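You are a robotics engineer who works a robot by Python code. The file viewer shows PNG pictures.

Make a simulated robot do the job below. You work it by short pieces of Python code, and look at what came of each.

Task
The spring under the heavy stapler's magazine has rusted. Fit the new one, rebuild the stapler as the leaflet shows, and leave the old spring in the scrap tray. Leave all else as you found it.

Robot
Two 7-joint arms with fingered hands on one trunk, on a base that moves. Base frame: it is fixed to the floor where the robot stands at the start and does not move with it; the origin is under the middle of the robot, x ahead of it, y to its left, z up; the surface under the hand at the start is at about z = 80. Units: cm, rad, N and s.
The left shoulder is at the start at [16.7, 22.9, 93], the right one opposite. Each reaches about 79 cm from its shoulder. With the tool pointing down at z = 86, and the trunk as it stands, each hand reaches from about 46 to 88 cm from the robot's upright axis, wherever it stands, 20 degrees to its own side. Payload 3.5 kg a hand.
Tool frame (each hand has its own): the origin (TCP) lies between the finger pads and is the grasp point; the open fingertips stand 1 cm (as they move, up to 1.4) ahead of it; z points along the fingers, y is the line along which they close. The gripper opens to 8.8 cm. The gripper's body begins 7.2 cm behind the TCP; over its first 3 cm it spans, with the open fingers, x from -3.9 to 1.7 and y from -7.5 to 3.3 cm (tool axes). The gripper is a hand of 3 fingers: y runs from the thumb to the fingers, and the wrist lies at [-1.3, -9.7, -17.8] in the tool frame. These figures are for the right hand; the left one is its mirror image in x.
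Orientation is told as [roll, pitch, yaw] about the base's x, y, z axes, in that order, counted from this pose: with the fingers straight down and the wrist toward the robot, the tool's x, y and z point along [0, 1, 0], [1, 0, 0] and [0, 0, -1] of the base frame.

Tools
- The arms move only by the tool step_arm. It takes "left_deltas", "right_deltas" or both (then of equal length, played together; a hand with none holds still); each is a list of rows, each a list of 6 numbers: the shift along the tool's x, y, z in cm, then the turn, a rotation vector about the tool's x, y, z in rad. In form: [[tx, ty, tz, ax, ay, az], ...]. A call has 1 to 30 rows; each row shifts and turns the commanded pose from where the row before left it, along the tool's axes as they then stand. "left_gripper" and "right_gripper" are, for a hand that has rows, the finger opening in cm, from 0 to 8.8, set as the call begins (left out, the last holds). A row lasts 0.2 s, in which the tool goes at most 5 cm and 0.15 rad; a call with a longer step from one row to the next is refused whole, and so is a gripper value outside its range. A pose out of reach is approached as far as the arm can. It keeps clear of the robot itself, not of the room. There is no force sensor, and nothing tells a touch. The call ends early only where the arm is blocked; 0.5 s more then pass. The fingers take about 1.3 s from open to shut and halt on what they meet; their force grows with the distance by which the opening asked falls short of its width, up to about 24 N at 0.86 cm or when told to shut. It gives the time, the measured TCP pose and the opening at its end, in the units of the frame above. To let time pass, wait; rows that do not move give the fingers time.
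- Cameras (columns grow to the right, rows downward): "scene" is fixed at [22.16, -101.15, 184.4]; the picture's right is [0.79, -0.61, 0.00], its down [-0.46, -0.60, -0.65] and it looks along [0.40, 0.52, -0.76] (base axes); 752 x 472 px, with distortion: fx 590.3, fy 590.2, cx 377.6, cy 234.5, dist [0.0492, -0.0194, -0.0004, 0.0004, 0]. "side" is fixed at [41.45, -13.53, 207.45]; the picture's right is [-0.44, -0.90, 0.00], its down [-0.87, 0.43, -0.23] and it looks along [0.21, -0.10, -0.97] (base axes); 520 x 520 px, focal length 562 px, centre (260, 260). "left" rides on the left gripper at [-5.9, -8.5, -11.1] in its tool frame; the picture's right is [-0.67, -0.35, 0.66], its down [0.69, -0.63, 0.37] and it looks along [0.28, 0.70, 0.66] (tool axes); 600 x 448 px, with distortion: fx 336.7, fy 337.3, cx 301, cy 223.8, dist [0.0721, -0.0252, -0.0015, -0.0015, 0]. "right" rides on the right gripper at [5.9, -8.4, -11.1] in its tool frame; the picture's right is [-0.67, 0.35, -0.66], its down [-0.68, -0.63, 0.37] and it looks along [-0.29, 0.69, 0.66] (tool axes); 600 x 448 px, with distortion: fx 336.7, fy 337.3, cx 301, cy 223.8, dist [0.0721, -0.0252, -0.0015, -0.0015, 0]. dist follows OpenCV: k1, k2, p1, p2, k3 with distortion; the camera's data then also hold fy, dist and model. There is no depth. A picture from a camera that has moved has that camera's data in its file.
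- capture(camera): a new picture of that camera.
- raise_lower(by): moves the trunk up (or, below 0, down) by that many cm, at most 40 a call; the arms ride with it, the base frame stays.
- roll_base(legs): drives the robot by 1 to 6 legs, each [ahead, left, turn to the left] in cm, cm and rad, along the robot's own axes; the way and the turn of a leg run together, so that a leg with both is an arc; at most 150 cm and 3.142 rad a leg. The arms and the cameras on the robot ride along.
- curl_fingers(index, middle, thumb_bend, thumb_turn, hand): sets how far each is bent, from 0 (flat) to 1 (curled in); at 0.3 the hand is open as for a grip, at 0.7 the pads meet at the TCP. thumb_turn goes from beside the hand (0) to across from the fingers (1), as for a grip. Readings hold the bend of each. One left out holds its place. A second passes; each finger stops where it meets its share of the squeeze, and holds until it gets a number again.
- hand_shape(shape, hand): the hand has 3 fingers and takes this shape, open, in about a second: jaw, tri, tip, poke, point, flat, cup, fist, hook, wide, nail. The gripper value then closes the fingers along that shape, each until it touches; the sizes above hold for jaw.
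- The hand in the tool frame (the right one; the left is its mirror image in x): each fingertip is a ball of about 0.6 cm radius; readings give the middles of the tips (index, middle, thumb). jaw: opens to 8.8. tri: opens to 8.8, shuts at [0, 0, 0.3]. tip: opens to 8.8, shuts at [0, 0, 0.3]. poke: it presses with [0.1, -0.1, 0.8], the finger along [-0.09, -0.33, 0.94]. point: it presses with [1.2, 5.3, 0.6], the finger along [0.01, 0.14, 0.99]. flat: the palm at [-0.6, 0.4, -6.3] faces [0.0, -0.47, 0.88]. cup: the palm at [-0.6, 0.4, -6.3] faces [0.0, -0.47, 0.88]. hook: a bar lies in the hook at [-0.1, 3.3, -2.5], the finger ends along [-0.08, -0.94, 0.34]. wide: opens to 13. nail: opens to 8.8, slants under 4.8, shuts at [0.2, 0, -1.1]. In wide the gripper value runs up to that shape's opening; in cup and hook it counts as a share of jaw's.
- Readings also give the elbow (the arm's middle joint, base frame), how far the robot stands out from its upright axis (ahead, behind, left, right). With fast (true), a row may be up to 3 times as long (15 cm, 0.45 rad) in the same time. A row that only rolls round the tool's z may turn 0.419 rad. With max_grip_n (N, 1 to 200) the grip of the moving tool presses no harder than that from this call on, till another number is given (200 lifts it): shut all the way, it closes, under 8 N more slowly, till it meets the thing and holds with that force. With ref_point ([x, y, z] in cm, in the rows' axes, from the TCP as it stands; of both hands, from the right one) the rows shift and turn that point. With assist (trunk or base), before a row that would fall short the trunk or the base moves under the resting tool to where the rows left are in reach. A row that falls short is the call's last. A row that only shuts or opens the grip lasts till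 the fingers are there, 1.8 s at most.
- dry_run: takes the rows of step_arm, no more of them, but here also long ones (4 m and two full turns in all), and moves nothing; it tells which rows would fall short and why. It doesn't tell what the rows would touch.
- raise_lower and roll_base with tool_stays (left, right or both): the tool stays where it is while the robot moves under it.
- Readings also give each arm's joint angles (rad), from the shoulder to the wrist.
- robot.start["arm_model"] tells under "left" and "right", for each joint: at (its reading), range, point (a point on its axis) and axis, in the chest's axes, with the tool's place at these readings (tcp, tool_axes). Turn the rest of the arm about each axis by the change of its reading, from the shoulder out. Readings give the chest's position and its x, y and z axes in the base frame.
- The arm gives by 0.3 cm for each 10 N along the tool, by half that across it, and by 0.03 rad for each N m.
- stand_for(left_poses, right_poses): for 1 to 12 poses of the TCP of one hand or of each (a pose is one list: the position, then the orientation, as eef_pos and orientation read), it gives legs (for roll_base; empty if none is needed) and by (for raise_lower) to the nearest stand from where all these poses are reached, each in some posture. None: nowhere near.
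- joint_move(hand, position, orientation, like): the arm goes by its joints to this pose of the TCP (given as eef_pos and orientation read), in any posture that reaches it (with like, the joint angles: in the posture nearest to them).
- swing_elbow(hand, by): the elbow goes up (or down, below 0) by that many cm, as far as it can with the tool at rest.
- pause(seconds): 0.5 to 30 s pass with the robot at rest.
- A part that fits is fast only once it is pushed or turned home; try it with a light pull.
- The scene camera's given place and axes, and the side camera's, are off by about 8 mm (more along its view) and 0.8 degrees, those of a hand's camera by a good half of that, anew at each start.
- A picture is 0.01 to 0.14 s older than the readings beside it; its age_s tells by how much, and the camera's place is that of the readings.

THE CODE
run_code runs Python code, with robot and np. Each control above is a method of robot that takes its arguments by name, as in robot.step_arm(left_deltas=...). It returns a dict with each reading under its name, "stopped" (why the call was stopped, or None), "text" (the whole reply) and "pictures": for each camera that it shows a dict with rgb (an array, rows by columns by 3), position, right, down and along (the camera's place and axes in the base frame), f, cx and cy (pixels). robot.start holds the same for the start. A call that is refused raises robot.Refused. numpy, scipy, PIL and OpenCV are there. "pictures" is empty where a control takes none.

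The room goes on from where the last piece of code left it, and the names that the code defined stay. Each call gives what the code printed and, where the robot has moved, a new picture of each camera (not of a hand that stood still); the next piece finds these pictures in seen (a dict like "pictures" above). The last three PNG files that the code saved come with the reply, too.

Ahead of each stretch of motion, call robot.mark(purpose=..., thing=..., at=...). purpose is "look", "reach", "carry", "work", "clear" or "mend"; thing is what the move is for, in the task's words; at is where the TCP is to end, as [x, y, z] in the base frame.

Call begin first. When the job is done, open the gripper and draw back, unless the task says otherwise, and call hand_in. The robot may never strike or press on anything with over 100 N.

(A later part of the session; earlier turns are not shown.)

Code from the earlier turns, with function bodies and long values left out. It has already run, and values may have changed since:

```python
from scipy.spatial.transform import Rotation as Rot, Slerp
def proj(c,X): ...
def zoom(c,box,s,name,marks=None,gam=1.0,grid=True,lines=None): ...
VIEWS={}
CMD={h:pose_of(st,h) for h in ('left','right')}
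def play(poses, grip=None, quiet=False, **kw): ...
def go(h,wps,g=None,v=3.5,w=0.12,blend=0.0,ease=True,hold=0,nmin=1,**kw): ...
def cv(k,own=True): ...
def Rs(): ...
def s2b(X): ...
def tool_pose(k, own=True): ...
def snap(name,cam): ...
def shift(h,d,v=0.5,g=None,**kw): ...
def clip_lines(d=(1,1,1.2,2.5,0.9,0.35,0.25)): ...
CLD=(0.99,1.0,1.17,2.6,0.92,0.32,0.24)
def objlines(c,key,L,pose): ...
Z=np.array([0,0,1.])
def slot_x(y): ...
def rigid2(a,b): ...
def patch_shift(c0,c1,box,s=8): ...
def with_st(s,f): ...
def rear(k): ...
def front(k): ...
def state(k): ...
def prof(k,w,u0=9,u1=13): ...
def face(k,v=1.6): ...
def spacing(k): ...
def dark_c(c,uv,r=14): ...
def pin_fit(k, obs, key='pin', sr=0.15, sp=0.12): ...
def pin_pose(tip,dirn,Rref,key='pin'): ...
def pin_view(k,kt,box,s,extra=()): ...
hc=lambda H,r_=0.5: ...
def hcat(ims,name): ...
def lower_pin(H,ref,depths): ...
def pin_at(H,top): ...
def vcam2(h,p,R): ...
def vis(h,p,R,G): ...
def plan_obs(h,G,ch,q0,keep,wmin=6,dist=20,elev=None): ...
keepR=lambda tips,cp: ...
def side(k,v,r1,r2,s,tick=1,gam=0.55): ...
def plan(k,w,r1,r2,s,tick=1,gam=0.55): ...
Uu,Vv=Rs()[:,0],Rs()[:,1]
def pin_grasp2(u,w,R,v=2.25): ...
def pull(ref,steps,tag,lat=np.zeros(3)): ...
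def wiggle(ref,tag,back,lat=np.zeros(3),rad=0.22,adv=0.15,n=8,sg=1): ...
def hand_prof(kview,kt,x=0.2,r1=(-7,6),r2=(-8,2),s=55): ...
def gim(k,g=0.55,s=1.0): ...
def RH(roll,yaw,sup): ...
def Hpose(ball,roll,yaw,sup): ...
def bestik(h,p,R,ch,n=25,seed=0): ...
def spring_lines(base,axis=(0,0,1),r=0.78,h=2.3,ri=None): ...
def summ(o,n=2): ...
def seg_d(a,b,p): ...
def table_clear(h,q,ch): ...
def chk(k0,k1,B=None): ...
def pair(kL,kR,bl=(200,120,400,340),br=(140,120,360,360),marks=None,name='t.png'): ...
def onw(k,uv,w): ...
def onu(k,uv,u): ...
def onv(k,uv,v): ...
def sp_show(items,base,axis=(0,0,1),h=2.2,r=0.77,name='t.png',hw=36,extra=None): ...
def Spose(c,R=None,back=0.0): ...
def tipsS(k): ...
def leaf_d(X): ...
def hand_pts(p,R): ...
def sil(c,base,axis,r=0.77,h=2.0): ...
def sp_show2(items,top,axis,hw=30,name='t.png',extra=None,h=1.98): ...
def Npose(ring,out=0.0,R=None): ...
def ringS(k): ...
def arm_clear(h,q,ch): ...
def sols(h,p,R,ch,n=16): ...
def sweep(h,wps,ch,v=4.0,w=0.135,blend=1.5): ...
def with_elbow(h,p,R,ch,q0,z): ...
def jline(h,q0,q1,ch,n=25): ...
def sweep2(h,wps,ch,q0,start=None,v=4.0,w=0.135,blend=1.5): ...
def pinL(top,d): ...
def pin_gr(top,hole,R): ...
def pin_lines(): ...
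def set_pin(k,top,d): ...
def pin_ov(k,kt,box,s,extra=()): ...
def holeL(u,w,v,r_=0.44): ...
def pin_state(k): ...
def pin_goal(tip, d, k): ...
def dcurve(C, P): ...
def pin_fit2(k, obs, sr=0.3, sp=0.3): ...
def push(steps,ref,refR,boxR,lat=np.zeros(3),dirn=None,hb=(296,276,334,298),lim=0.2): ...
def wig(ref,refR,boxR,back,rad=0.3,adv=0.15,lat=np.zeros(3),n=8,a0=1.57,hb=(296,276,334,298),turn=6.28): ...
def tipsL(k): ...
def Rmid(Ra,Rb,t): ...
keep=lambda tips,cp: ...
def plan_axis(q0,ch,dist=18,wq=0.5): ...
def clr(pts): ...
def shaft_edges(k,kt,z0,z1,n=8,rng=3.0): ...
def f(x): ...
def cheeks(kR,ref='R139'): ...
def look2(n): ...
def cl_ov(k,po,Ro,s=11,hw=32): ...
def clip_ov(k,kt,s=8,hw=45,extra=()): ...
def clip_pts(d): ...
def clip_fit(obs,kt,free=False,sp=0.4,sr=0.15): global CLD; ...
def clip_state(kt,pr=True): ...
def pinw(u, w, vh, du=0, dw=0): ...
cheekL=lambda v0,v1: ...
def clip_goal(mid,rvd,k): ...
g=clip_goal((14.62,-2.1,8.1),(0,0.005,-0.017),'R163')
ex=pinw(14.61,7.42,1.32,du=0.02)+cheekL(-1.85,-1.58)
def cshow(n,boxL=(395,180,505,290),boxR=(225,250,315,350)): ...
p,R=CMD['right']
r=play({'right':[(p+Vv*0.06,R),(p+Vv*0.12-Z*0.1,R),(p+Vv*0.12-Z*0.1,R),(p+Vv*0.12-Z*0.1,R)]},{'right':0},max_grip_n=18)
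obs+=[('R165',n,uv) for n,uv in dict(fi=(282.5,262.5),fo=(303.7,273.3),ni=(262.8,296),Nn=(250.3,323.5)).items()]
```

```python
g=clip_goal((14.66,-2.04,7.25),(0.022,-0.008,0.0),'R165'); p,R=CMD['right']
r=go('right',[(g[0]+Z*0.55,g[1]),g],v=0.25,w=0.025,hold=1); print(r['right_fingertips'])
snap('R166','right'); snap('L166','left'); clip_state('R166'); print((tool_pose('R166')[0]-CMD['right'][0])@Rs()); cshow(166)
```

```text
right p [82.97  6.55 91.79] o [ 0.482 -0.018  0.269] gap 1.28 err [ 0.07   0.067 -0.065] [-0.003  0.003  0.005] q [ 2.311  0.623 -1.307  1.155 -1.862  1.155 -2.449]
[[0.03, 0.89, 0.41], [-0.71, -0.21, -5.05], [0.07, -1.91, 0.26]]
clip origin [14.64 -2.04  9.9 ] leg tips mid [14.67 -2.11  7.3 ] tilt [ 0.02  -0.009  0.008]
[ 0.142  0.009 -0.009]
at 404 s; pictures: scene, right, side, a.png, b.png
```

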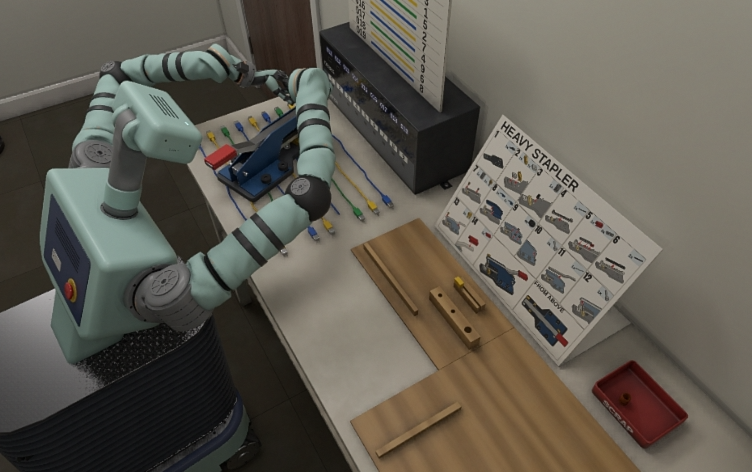

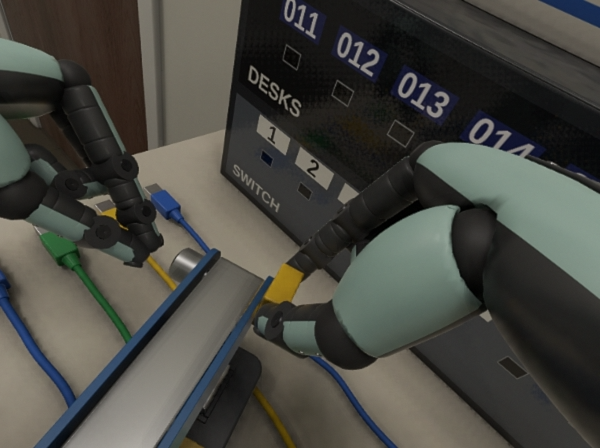

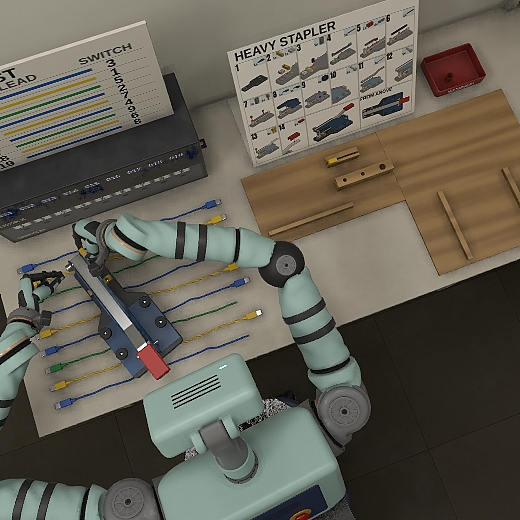

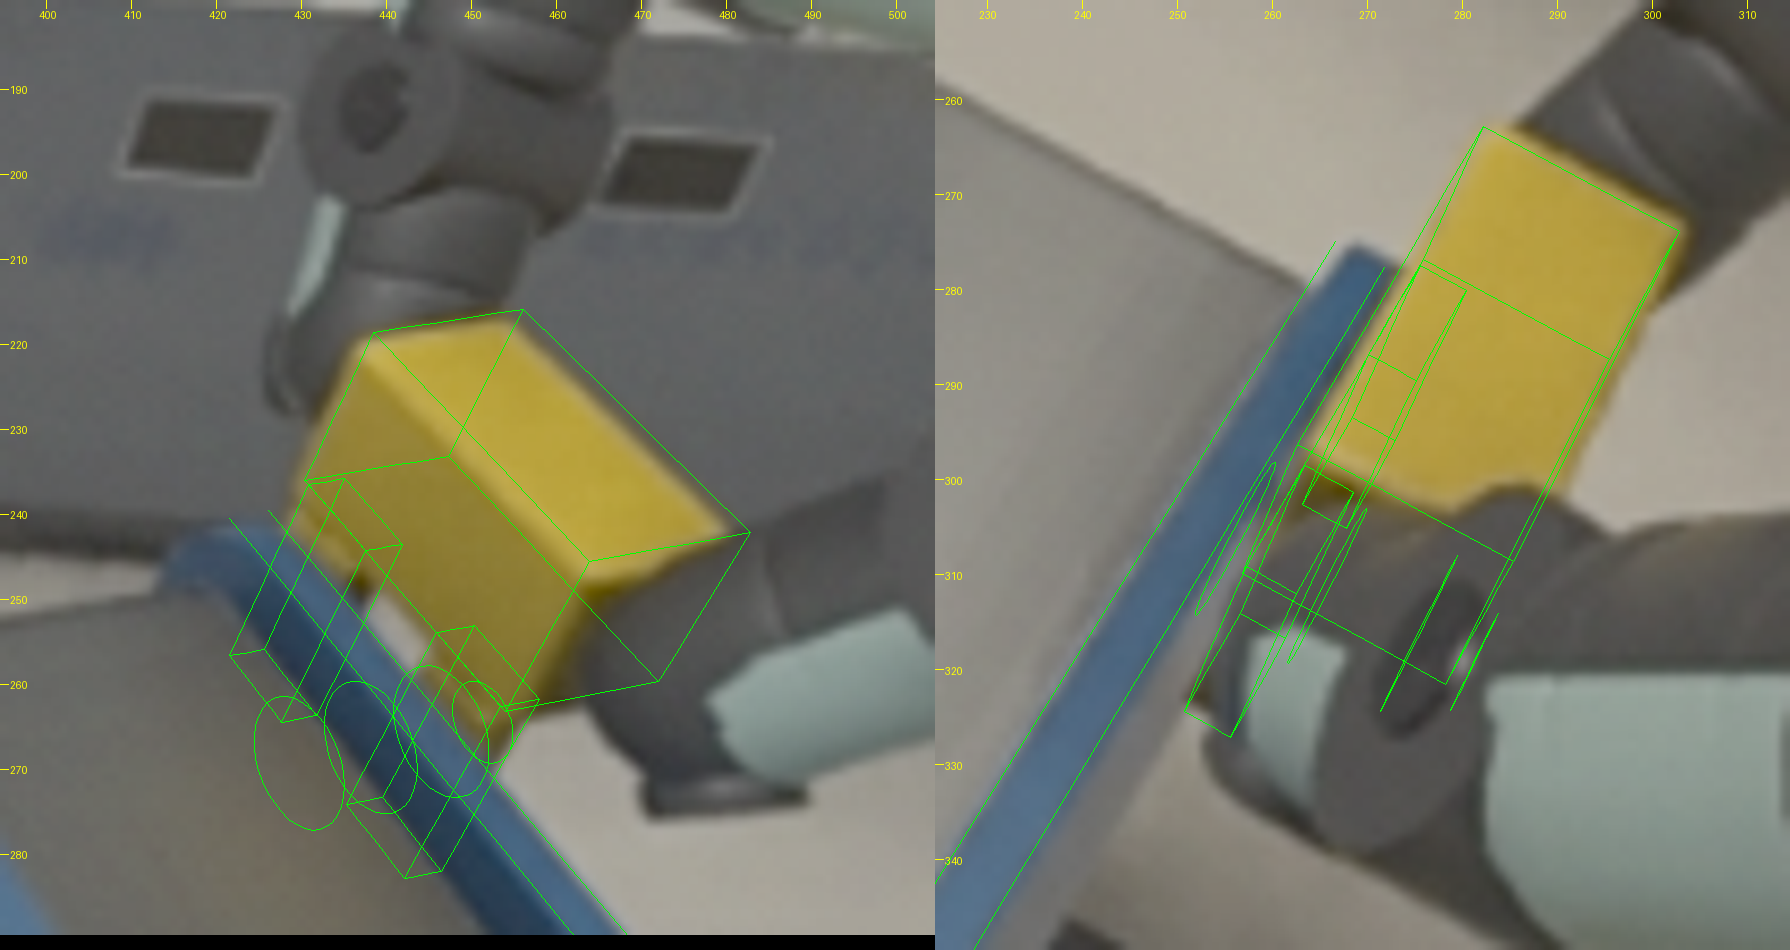

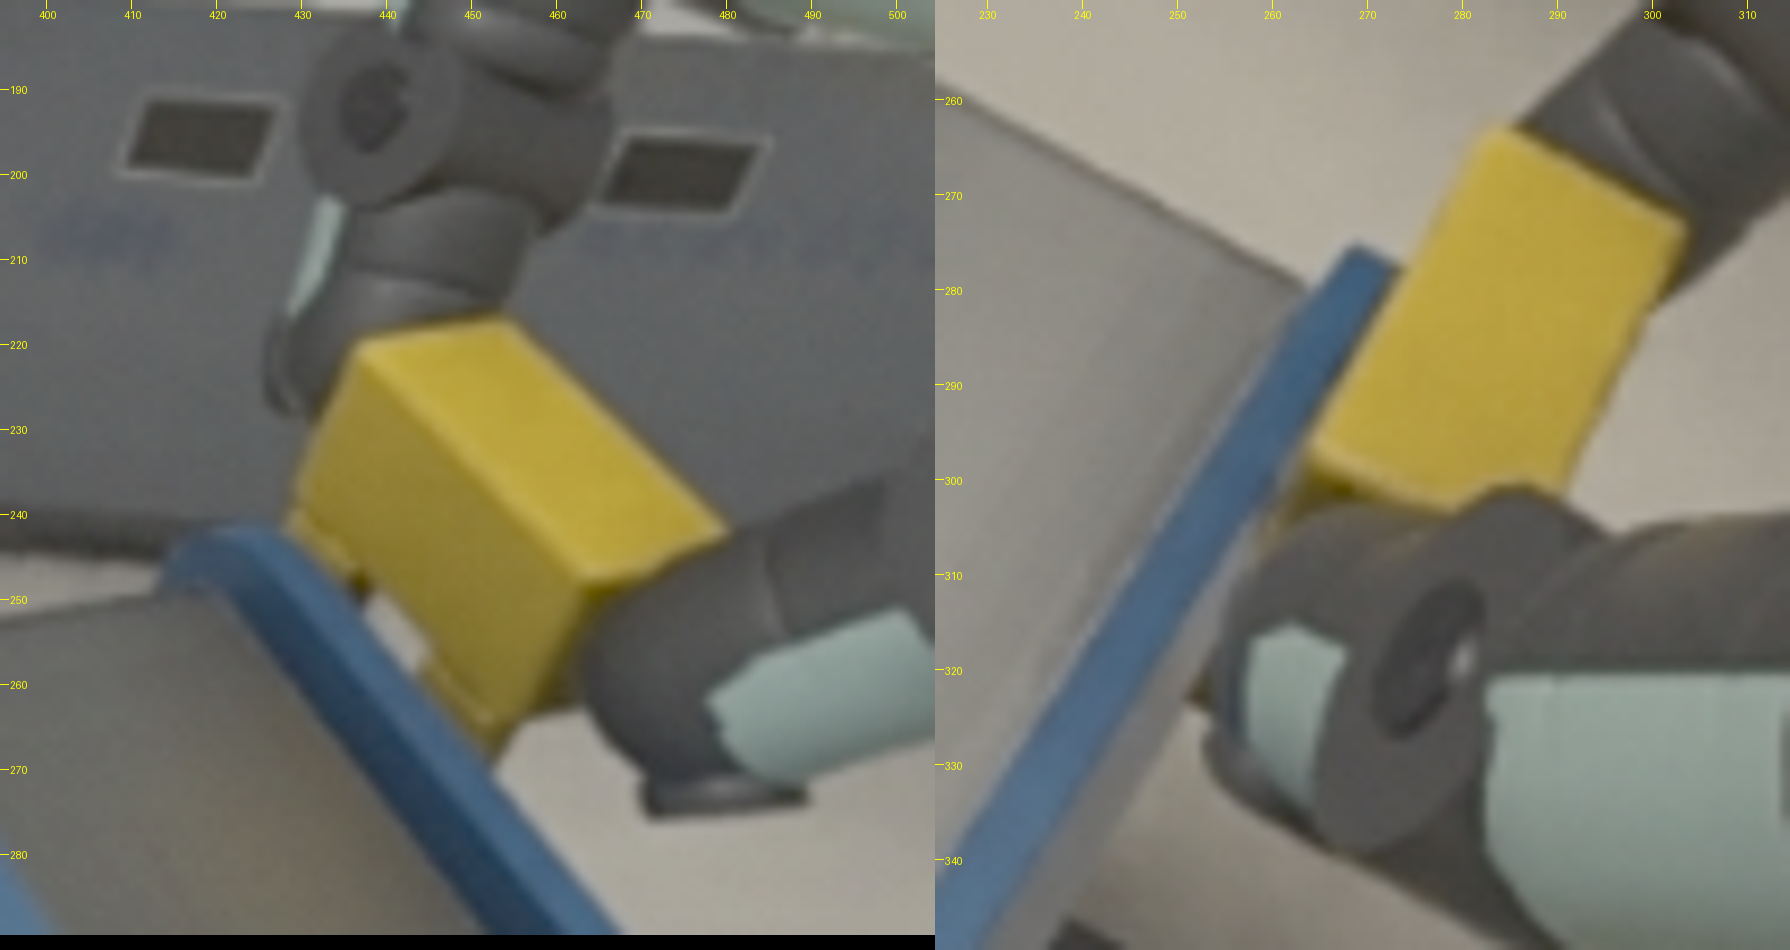

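```python
def cstep(n,d,show=True):
    r=shift('right',d,v=0.22,quiet=True,hold=1); kL,kR='L%d'%n,'R%d'%n; snap(kR,'right'); snap(kL,'left'); clip_state(kR)
    e=(tool_pose(kR)[0]-CMD['right'][0])@Rs(); print('err',e.round(2),'in hand',patch_shift(VIEWS[CREF[0]],VIEWS[kR],(268,262,300,298)),r['right_finger_gap'],r['right_fingertips'][0],r['right_fingertips'][2])
    return e
CREF=['R166']
e=cstep(167,-Z*0.55-Vv*0.02)
if e[2]<0.15: e=cstep(168,-Z*0.3); cshow(168)
else: cshow(167)
```

```text
clip origin [14.54 -2.04  9.33] leg tips mid [14.56 -2.11  6.72] tilt [ 0.021 -0.008  0.007]
err [ 0.04  0.03 -0.04] in hand [-0.39 -0.89  0.79] 1.22 [0.12, 0.82, 0.36] [0.12, -1.93, 0.34]
clip origin [14.61 -1.99  9.1 ] leg tips mid [14.63 -2.06  6.49] tilt [ 0.021 -0.008  0.009]
err [0.11 0.08 0.03] in hand [ 0.23 -2.95  0.76] 1.27 [0.15, 0.84, 0.38] [0.19, -1.83, 0.21]
at 411 s; pictures: scene, right, side, a.png, b.png
```

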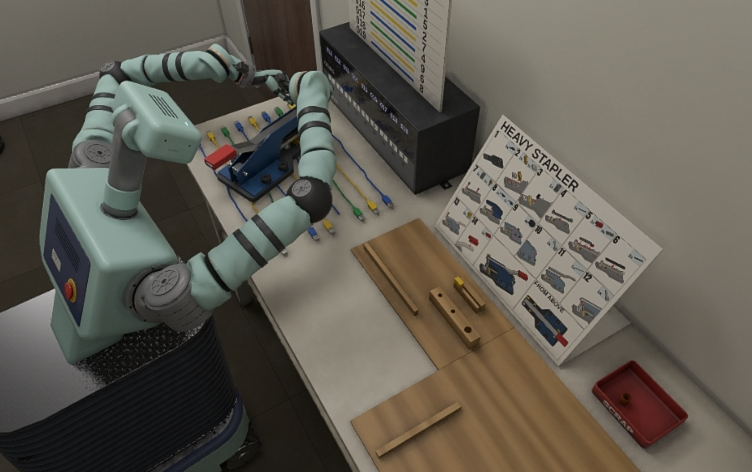

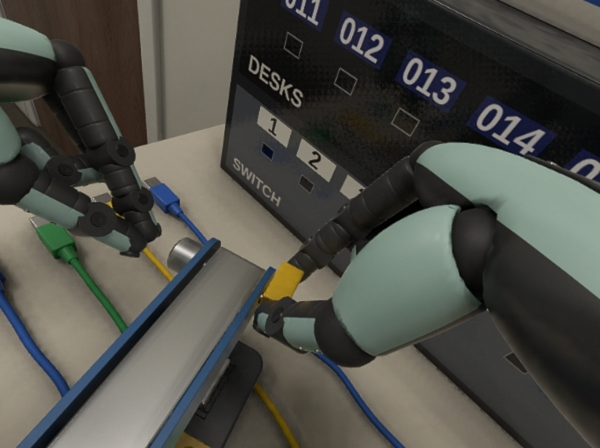

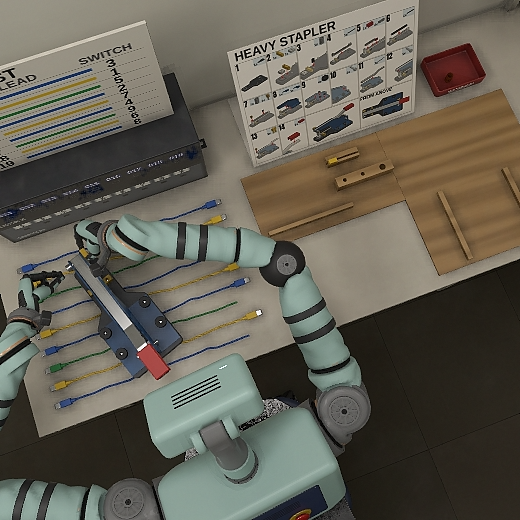

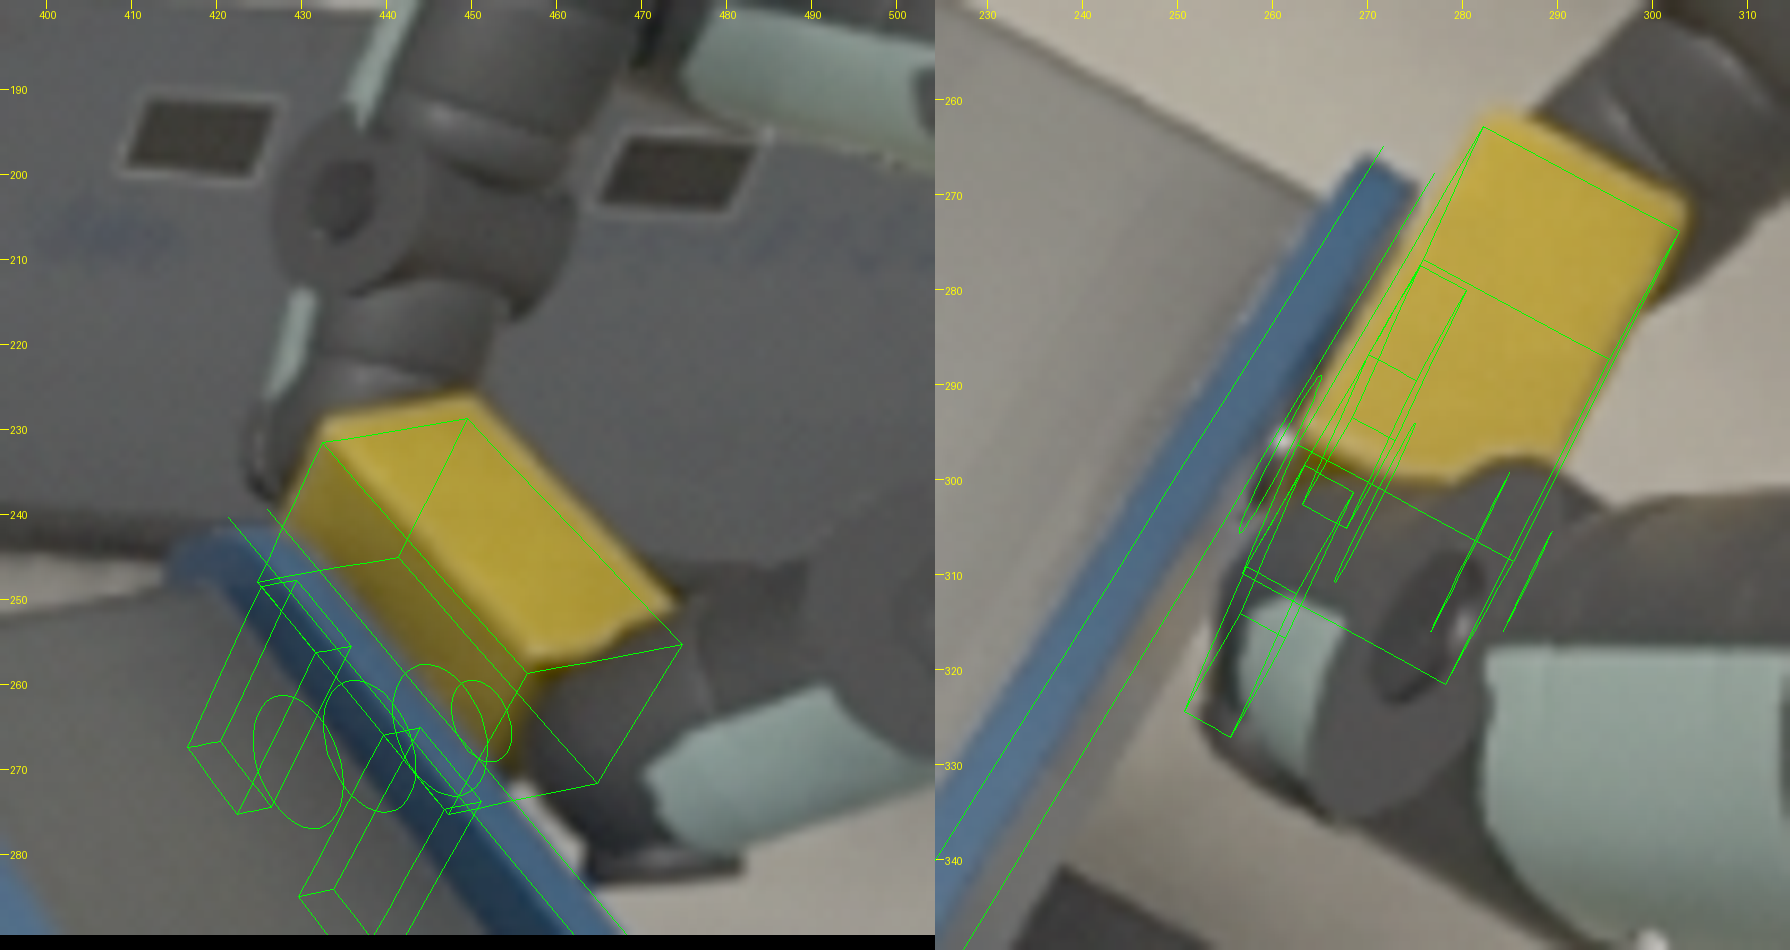

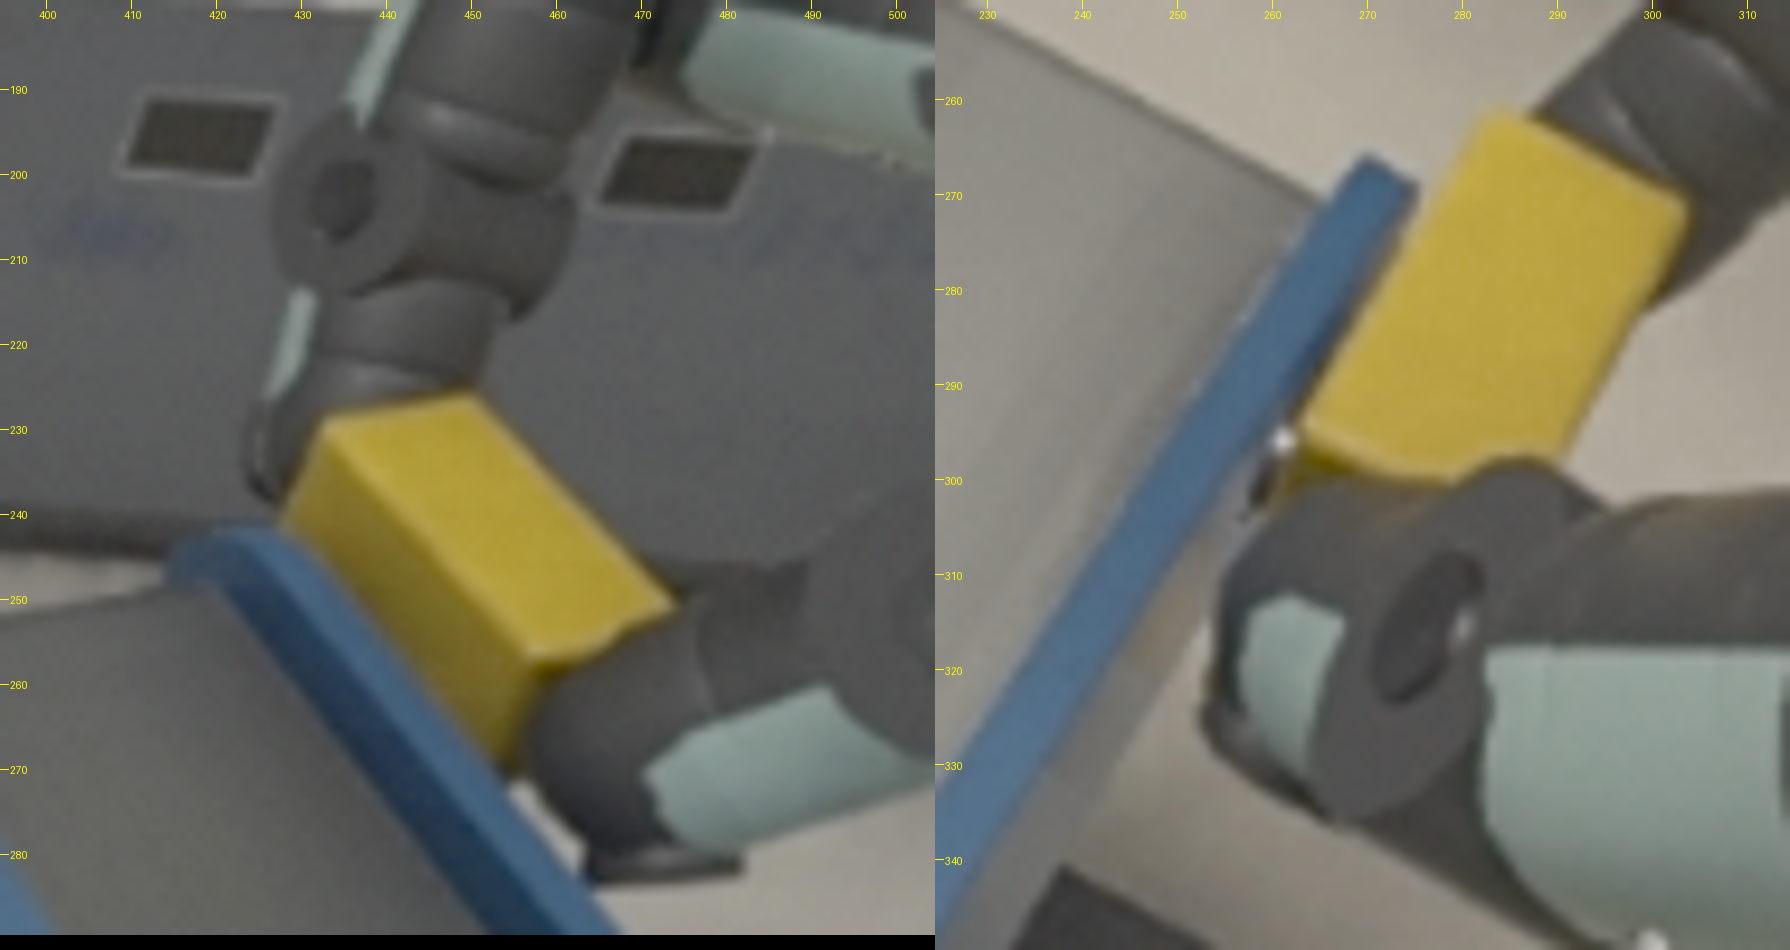

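```python
e=cstep(169,-Z*0.22)
print('clip top moved in left view',patch_shift(VIEWS['L168'],VIEWS['L169'],(432,226,468,254)),'cheek',patch_shift(VIEWS['L168'],VIEWS['L169'],(345,245,385,300)))
u,v=proj(cv('L2'),[s2b((14.7,-2,8.8))])[0].astype(int)
hcat([zoom(cv('L169'),(405,210,495,290),10,None,gam=0.6),zoom(cv('L2'),(u-45,v-40,u+45,v+40),10,None,gam=0.6)],'a.png')
hcat([zoom(cv('R169'),(235,250,315,340),10,None,gam=0.6),zoom(cv('R4'),(240,245,320,335),10,None,gam=0.6)],'b.png')
```

```text
clip origin [14.57 -1.99  9.05] leg tips mid [14.6  -2.06  6.45] tilt [ 0.022 -0.009  0.009]
err [0.07 0.08 0.21] in hand [ 0.4  -3.23  0.75] 1.16 [0.03, 0.93, 0.3] [0.19, -1.83, 0.21]
clip top moved in left view [-0.47  0.39  0.99] cheek [-0.35 -0.16  0.99]
at 414 s; pictures: scene, side, a.png, b.png
```

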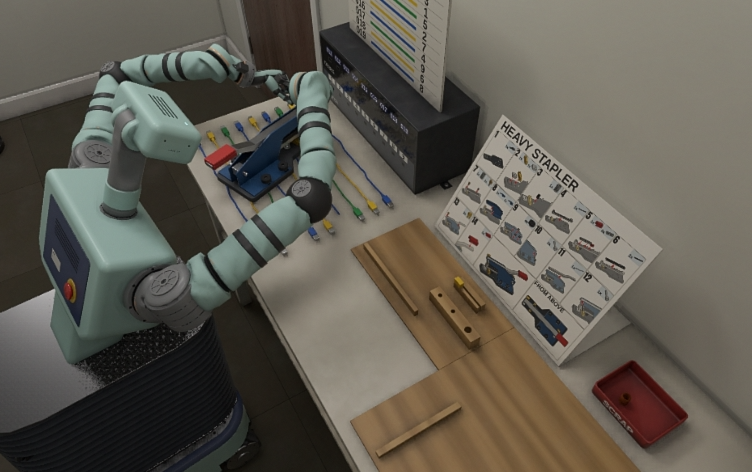

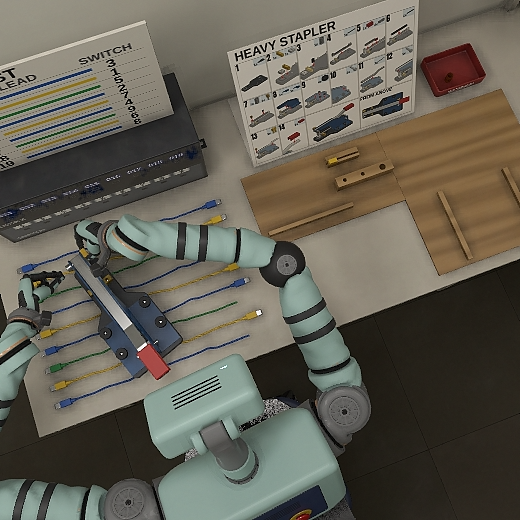

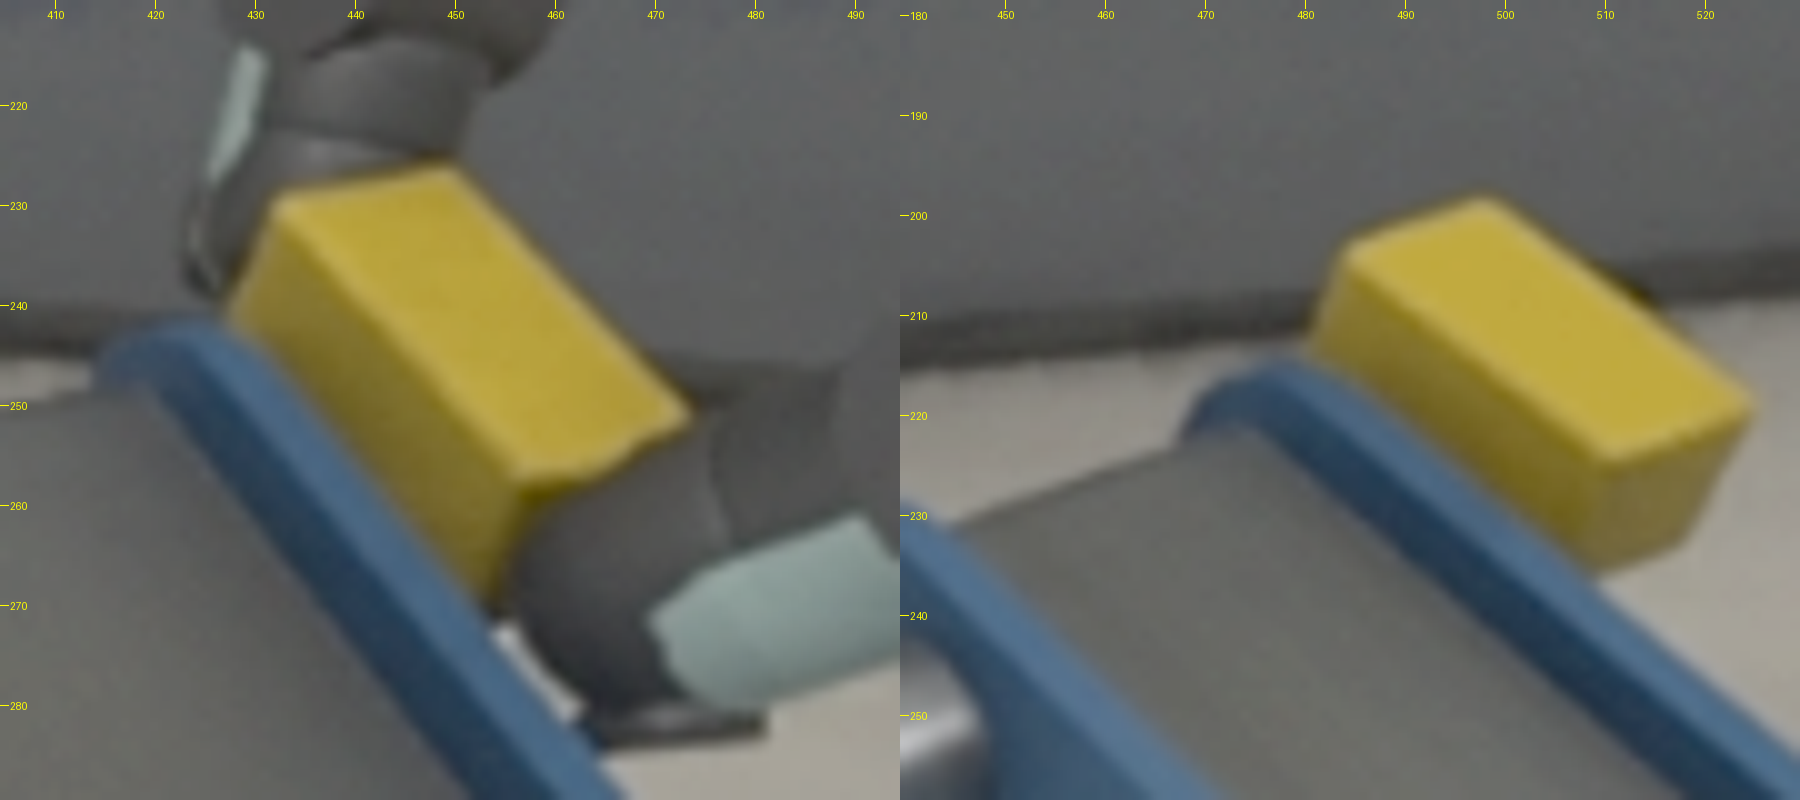

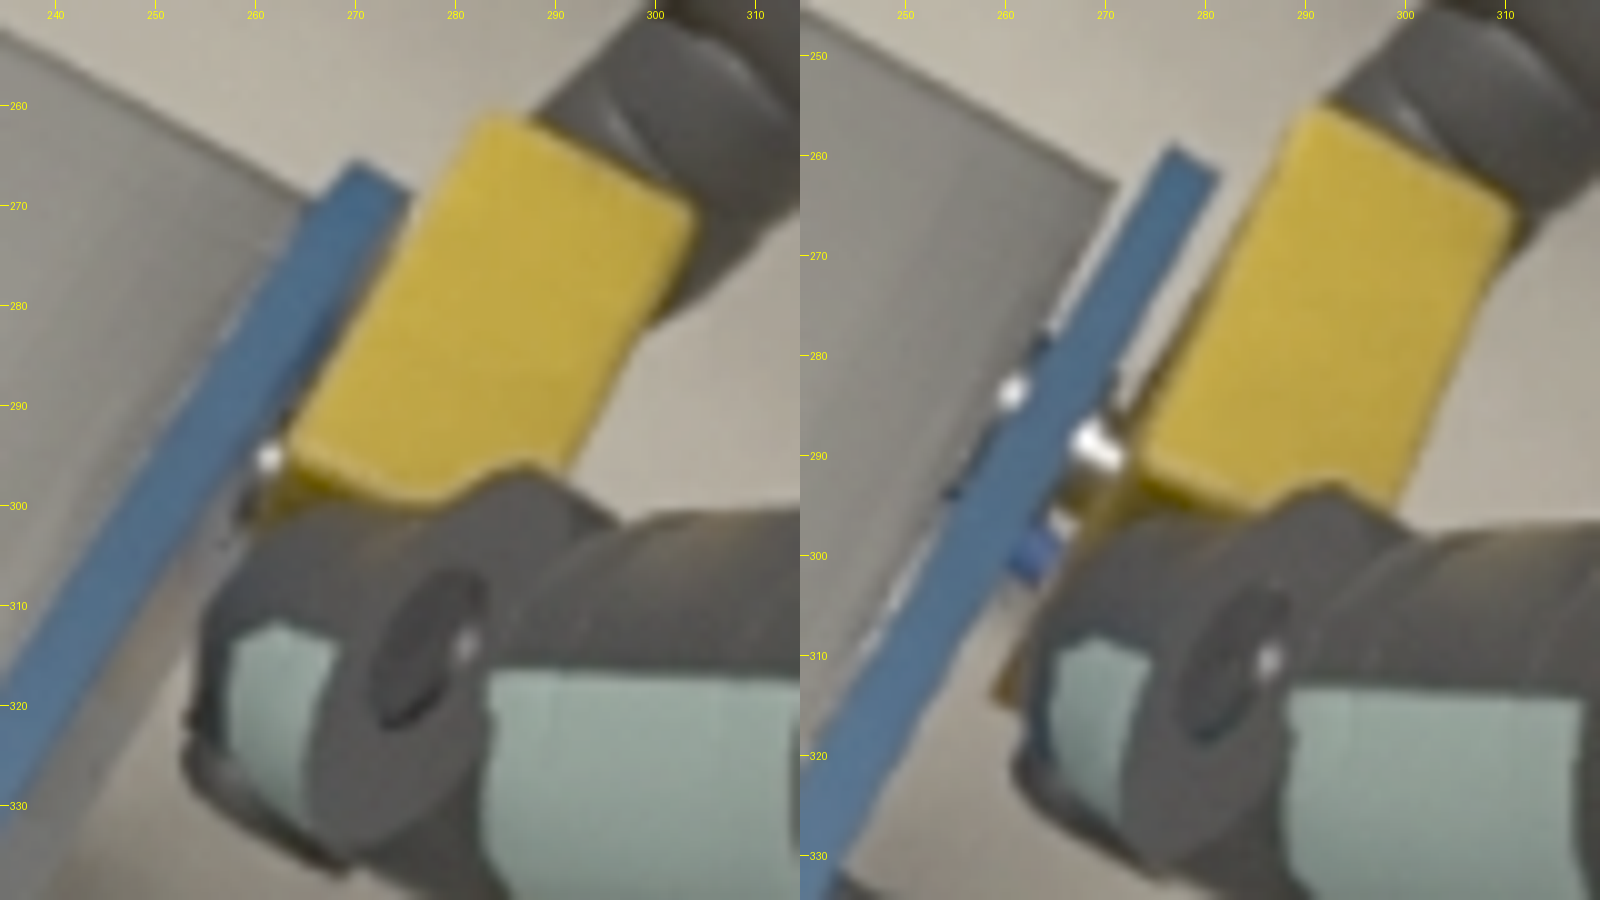

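```python
for n,dz in ((170,0.35),(171,0.2)):
    e=cstep(n,Z*dz); s=patch_shift(VIEWS['L169'],VIEWS['L%d'%n],(432,228,460,250)); s2=patch_shift(VIEWS['L169'],VIEWS['L%d'%n],(345,245,385,300))
    print('clip top in left view',s,'cheek',s2)
    if s[1]-s2[1]<-1.6: break
hcat([zoom(cv('L169'),(405,210,495,290),10,None,gam=0.6),zoom(cv('L%d'%n),(405,210,495,290),10,None,gam=0.6)],'a.png')
```

```text
clip origin [14.6  -1.95  9.13] leg tips mid [14.63 -2.02  6.53] tilt [ 0.02  -0.008  0.007]
err [ 0.1   0.12 -0.06] in hand [ 0.62 -2.21  0.77] 1.15 [0.03, 0.93, 0.3] [0.09, -1.71, 0.21]
clip top in left view [0.89 0.98 0.99] cheek [0.43 0.77 0.99]
clip origin [14.57 -2.09  9.37] leg tips mid [14.6  -2.16  6.76] tilt [ 0.021 -0.009  0.007]
err [ 0.07 -0.02 -0.03] in hand [1.32 1.37 0.77] 1.15 [0.03, 0.93, 0.3] [-0.07, -1.85, 0.24]
clip top in left view [ 4.11 -0.16  0.97] cheek [0.3  0.51 0.99]
at 420 s; pictures: scene, side, a.png
```

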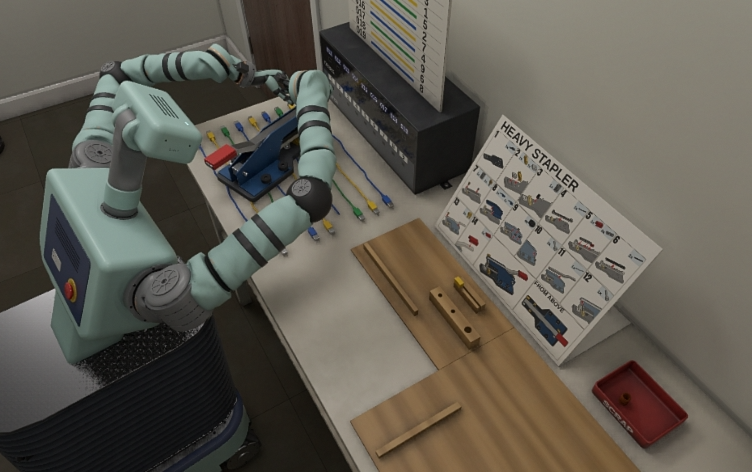

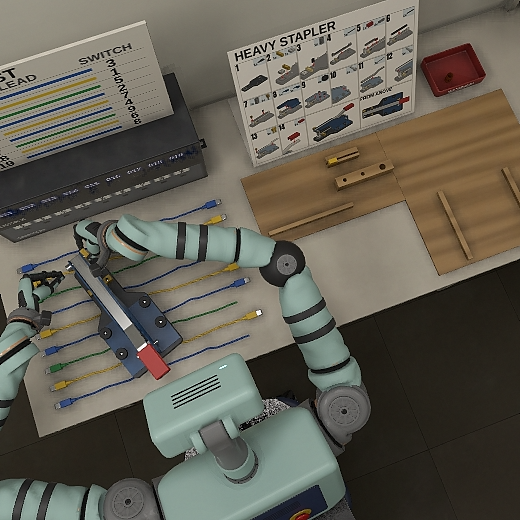

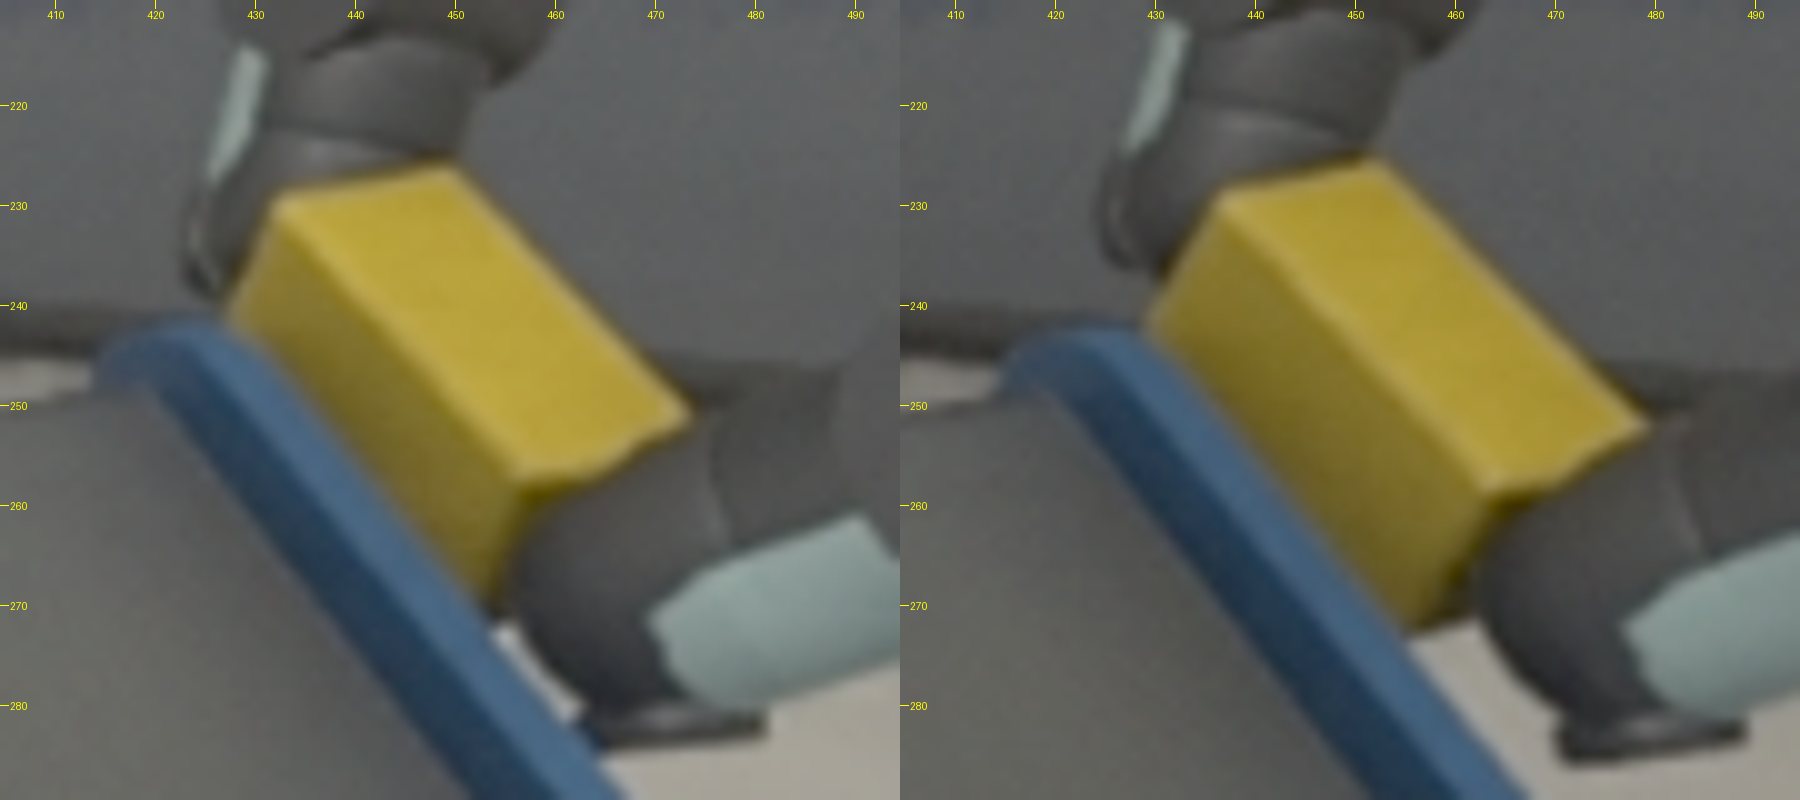

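```python
hcat([zoom(cv('R169'),(235,250,315,340),10,None,gam=0.6),zoom(cv('R171'),(235,250,315,340),10,None,gam=0.6)],'b.png')
for k,fi,ni,fo in (('L169',(431.8,229.2),(455.7,258),(450,225.5)),('L171',(436.2,228.8),(463,259),(452.8,224.7))):
    print(k,[onu(k,fi,14.65+0.94).round(2),onu(k,ni,14.65-0.94).round(2),onu(k,fo,14.65+0.94).round(2)])
```

```text
L169 [array([15.59, -1.97,  9.23]), array([13.71, -2.03,  9.09]), array([15.59, -3.01,  9.27])]
L171 [array([15.59, -2.18,  9.24]), array([13.71, -2.44,  8.96]), array([15.59, -3.1 ,  9.33])]
at 420 s; pictures: b.png
```

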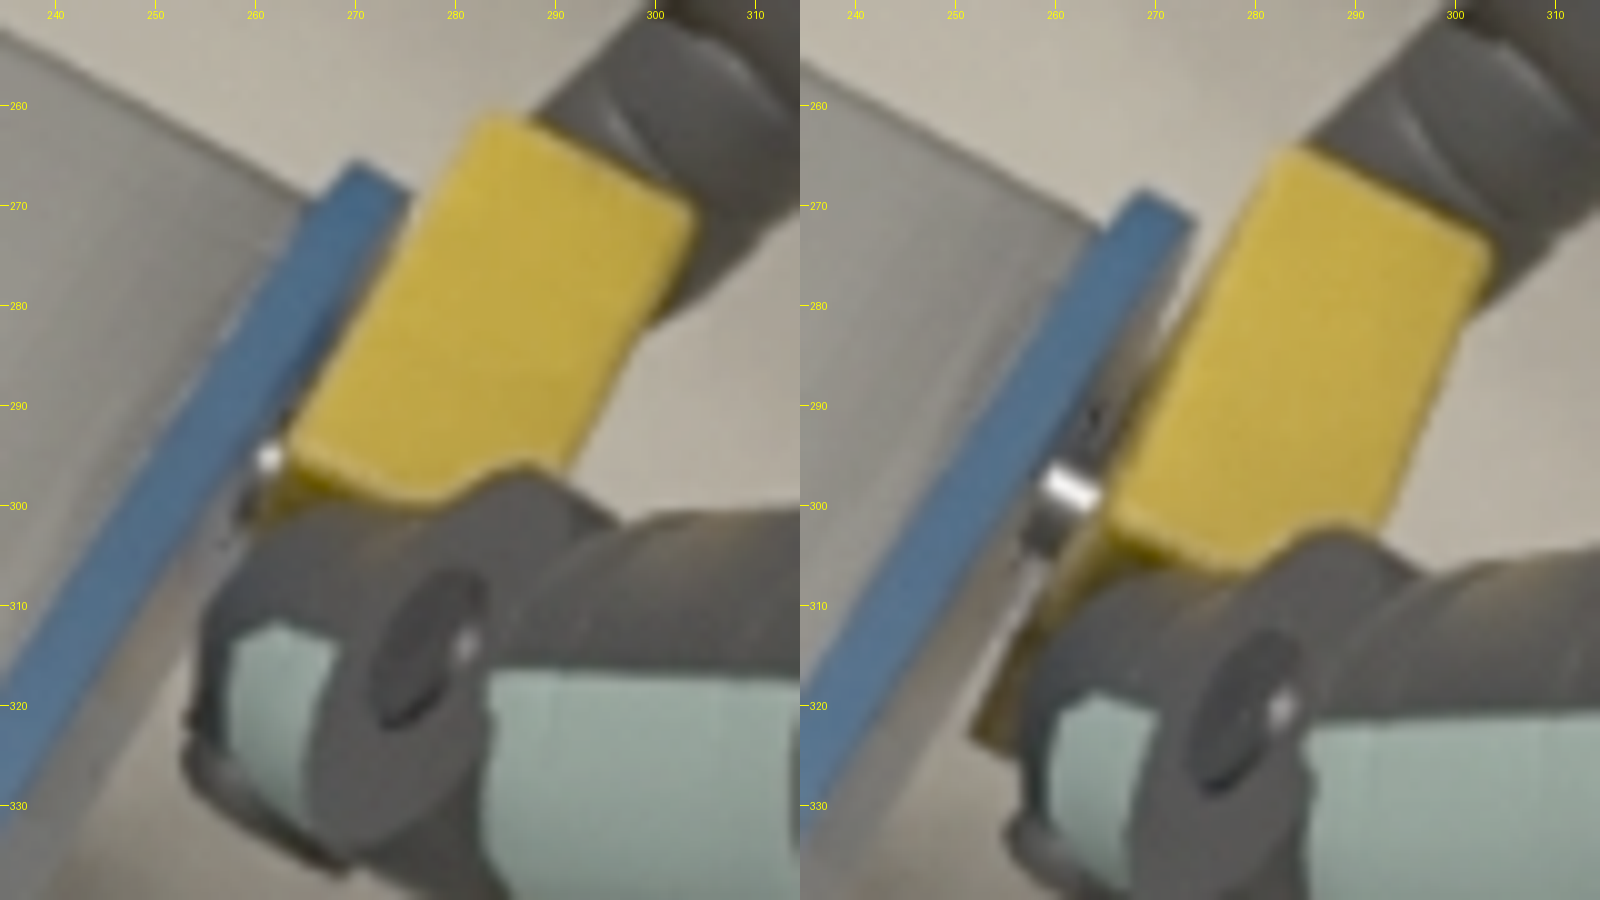

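```python
e=cstep(172,-Z*0.42+Vv*0.05)
p,R=CMD['right']
robot.mark(purpose="clear", thing="front clip", at=[float(x) for x in p+Z*3-Vv*1.5])
r=play({'right':[(p,R)]*3},{'right':3.0},quiet=True); print(r['right_fingertips'])
r=go('right',[(p+Z*1.2-Vv*0.25,R),(p+Z*3-Vv*1.8,R)],v=1.0,blend=0.3)
snap('R173','right'); snap('L173','left')
hcat([zoom(cv('L173'),(405,210,495,290),10,None,gam=0.6),plan('R173',8.55,(11.5,17.5),(-4,3.5),110)],'a.png')
```

```text
clip origin [14.55 -2.02  8.94] leg tips mid [14.57 -2.09  6.33] tilt [ 0.021 -0.008  0.008]
err [ 0.05 -0.   -0.04] in hand [0.32 0.08 0.69] 1.25 [0.15, 0.86, 0.4] [0.07, -1.93, 0.18]
[[-0.03, 2.12, 0.31], [-0.74, -0.3, -4.05], [-0.05, -2.22, 0.2]]
right p [83.38  4.77 93.9 ] o [ 0.482 -0.019  0.269] gap 3.1 err [ 0.061  0.006 -0.015] [-0.002  0.002  0.005] q [ 2.335  0.658 -1.297  1.134 -1.824  1.194 -2.519]
at 431 s; pictures: scene, right, side, a.png
```

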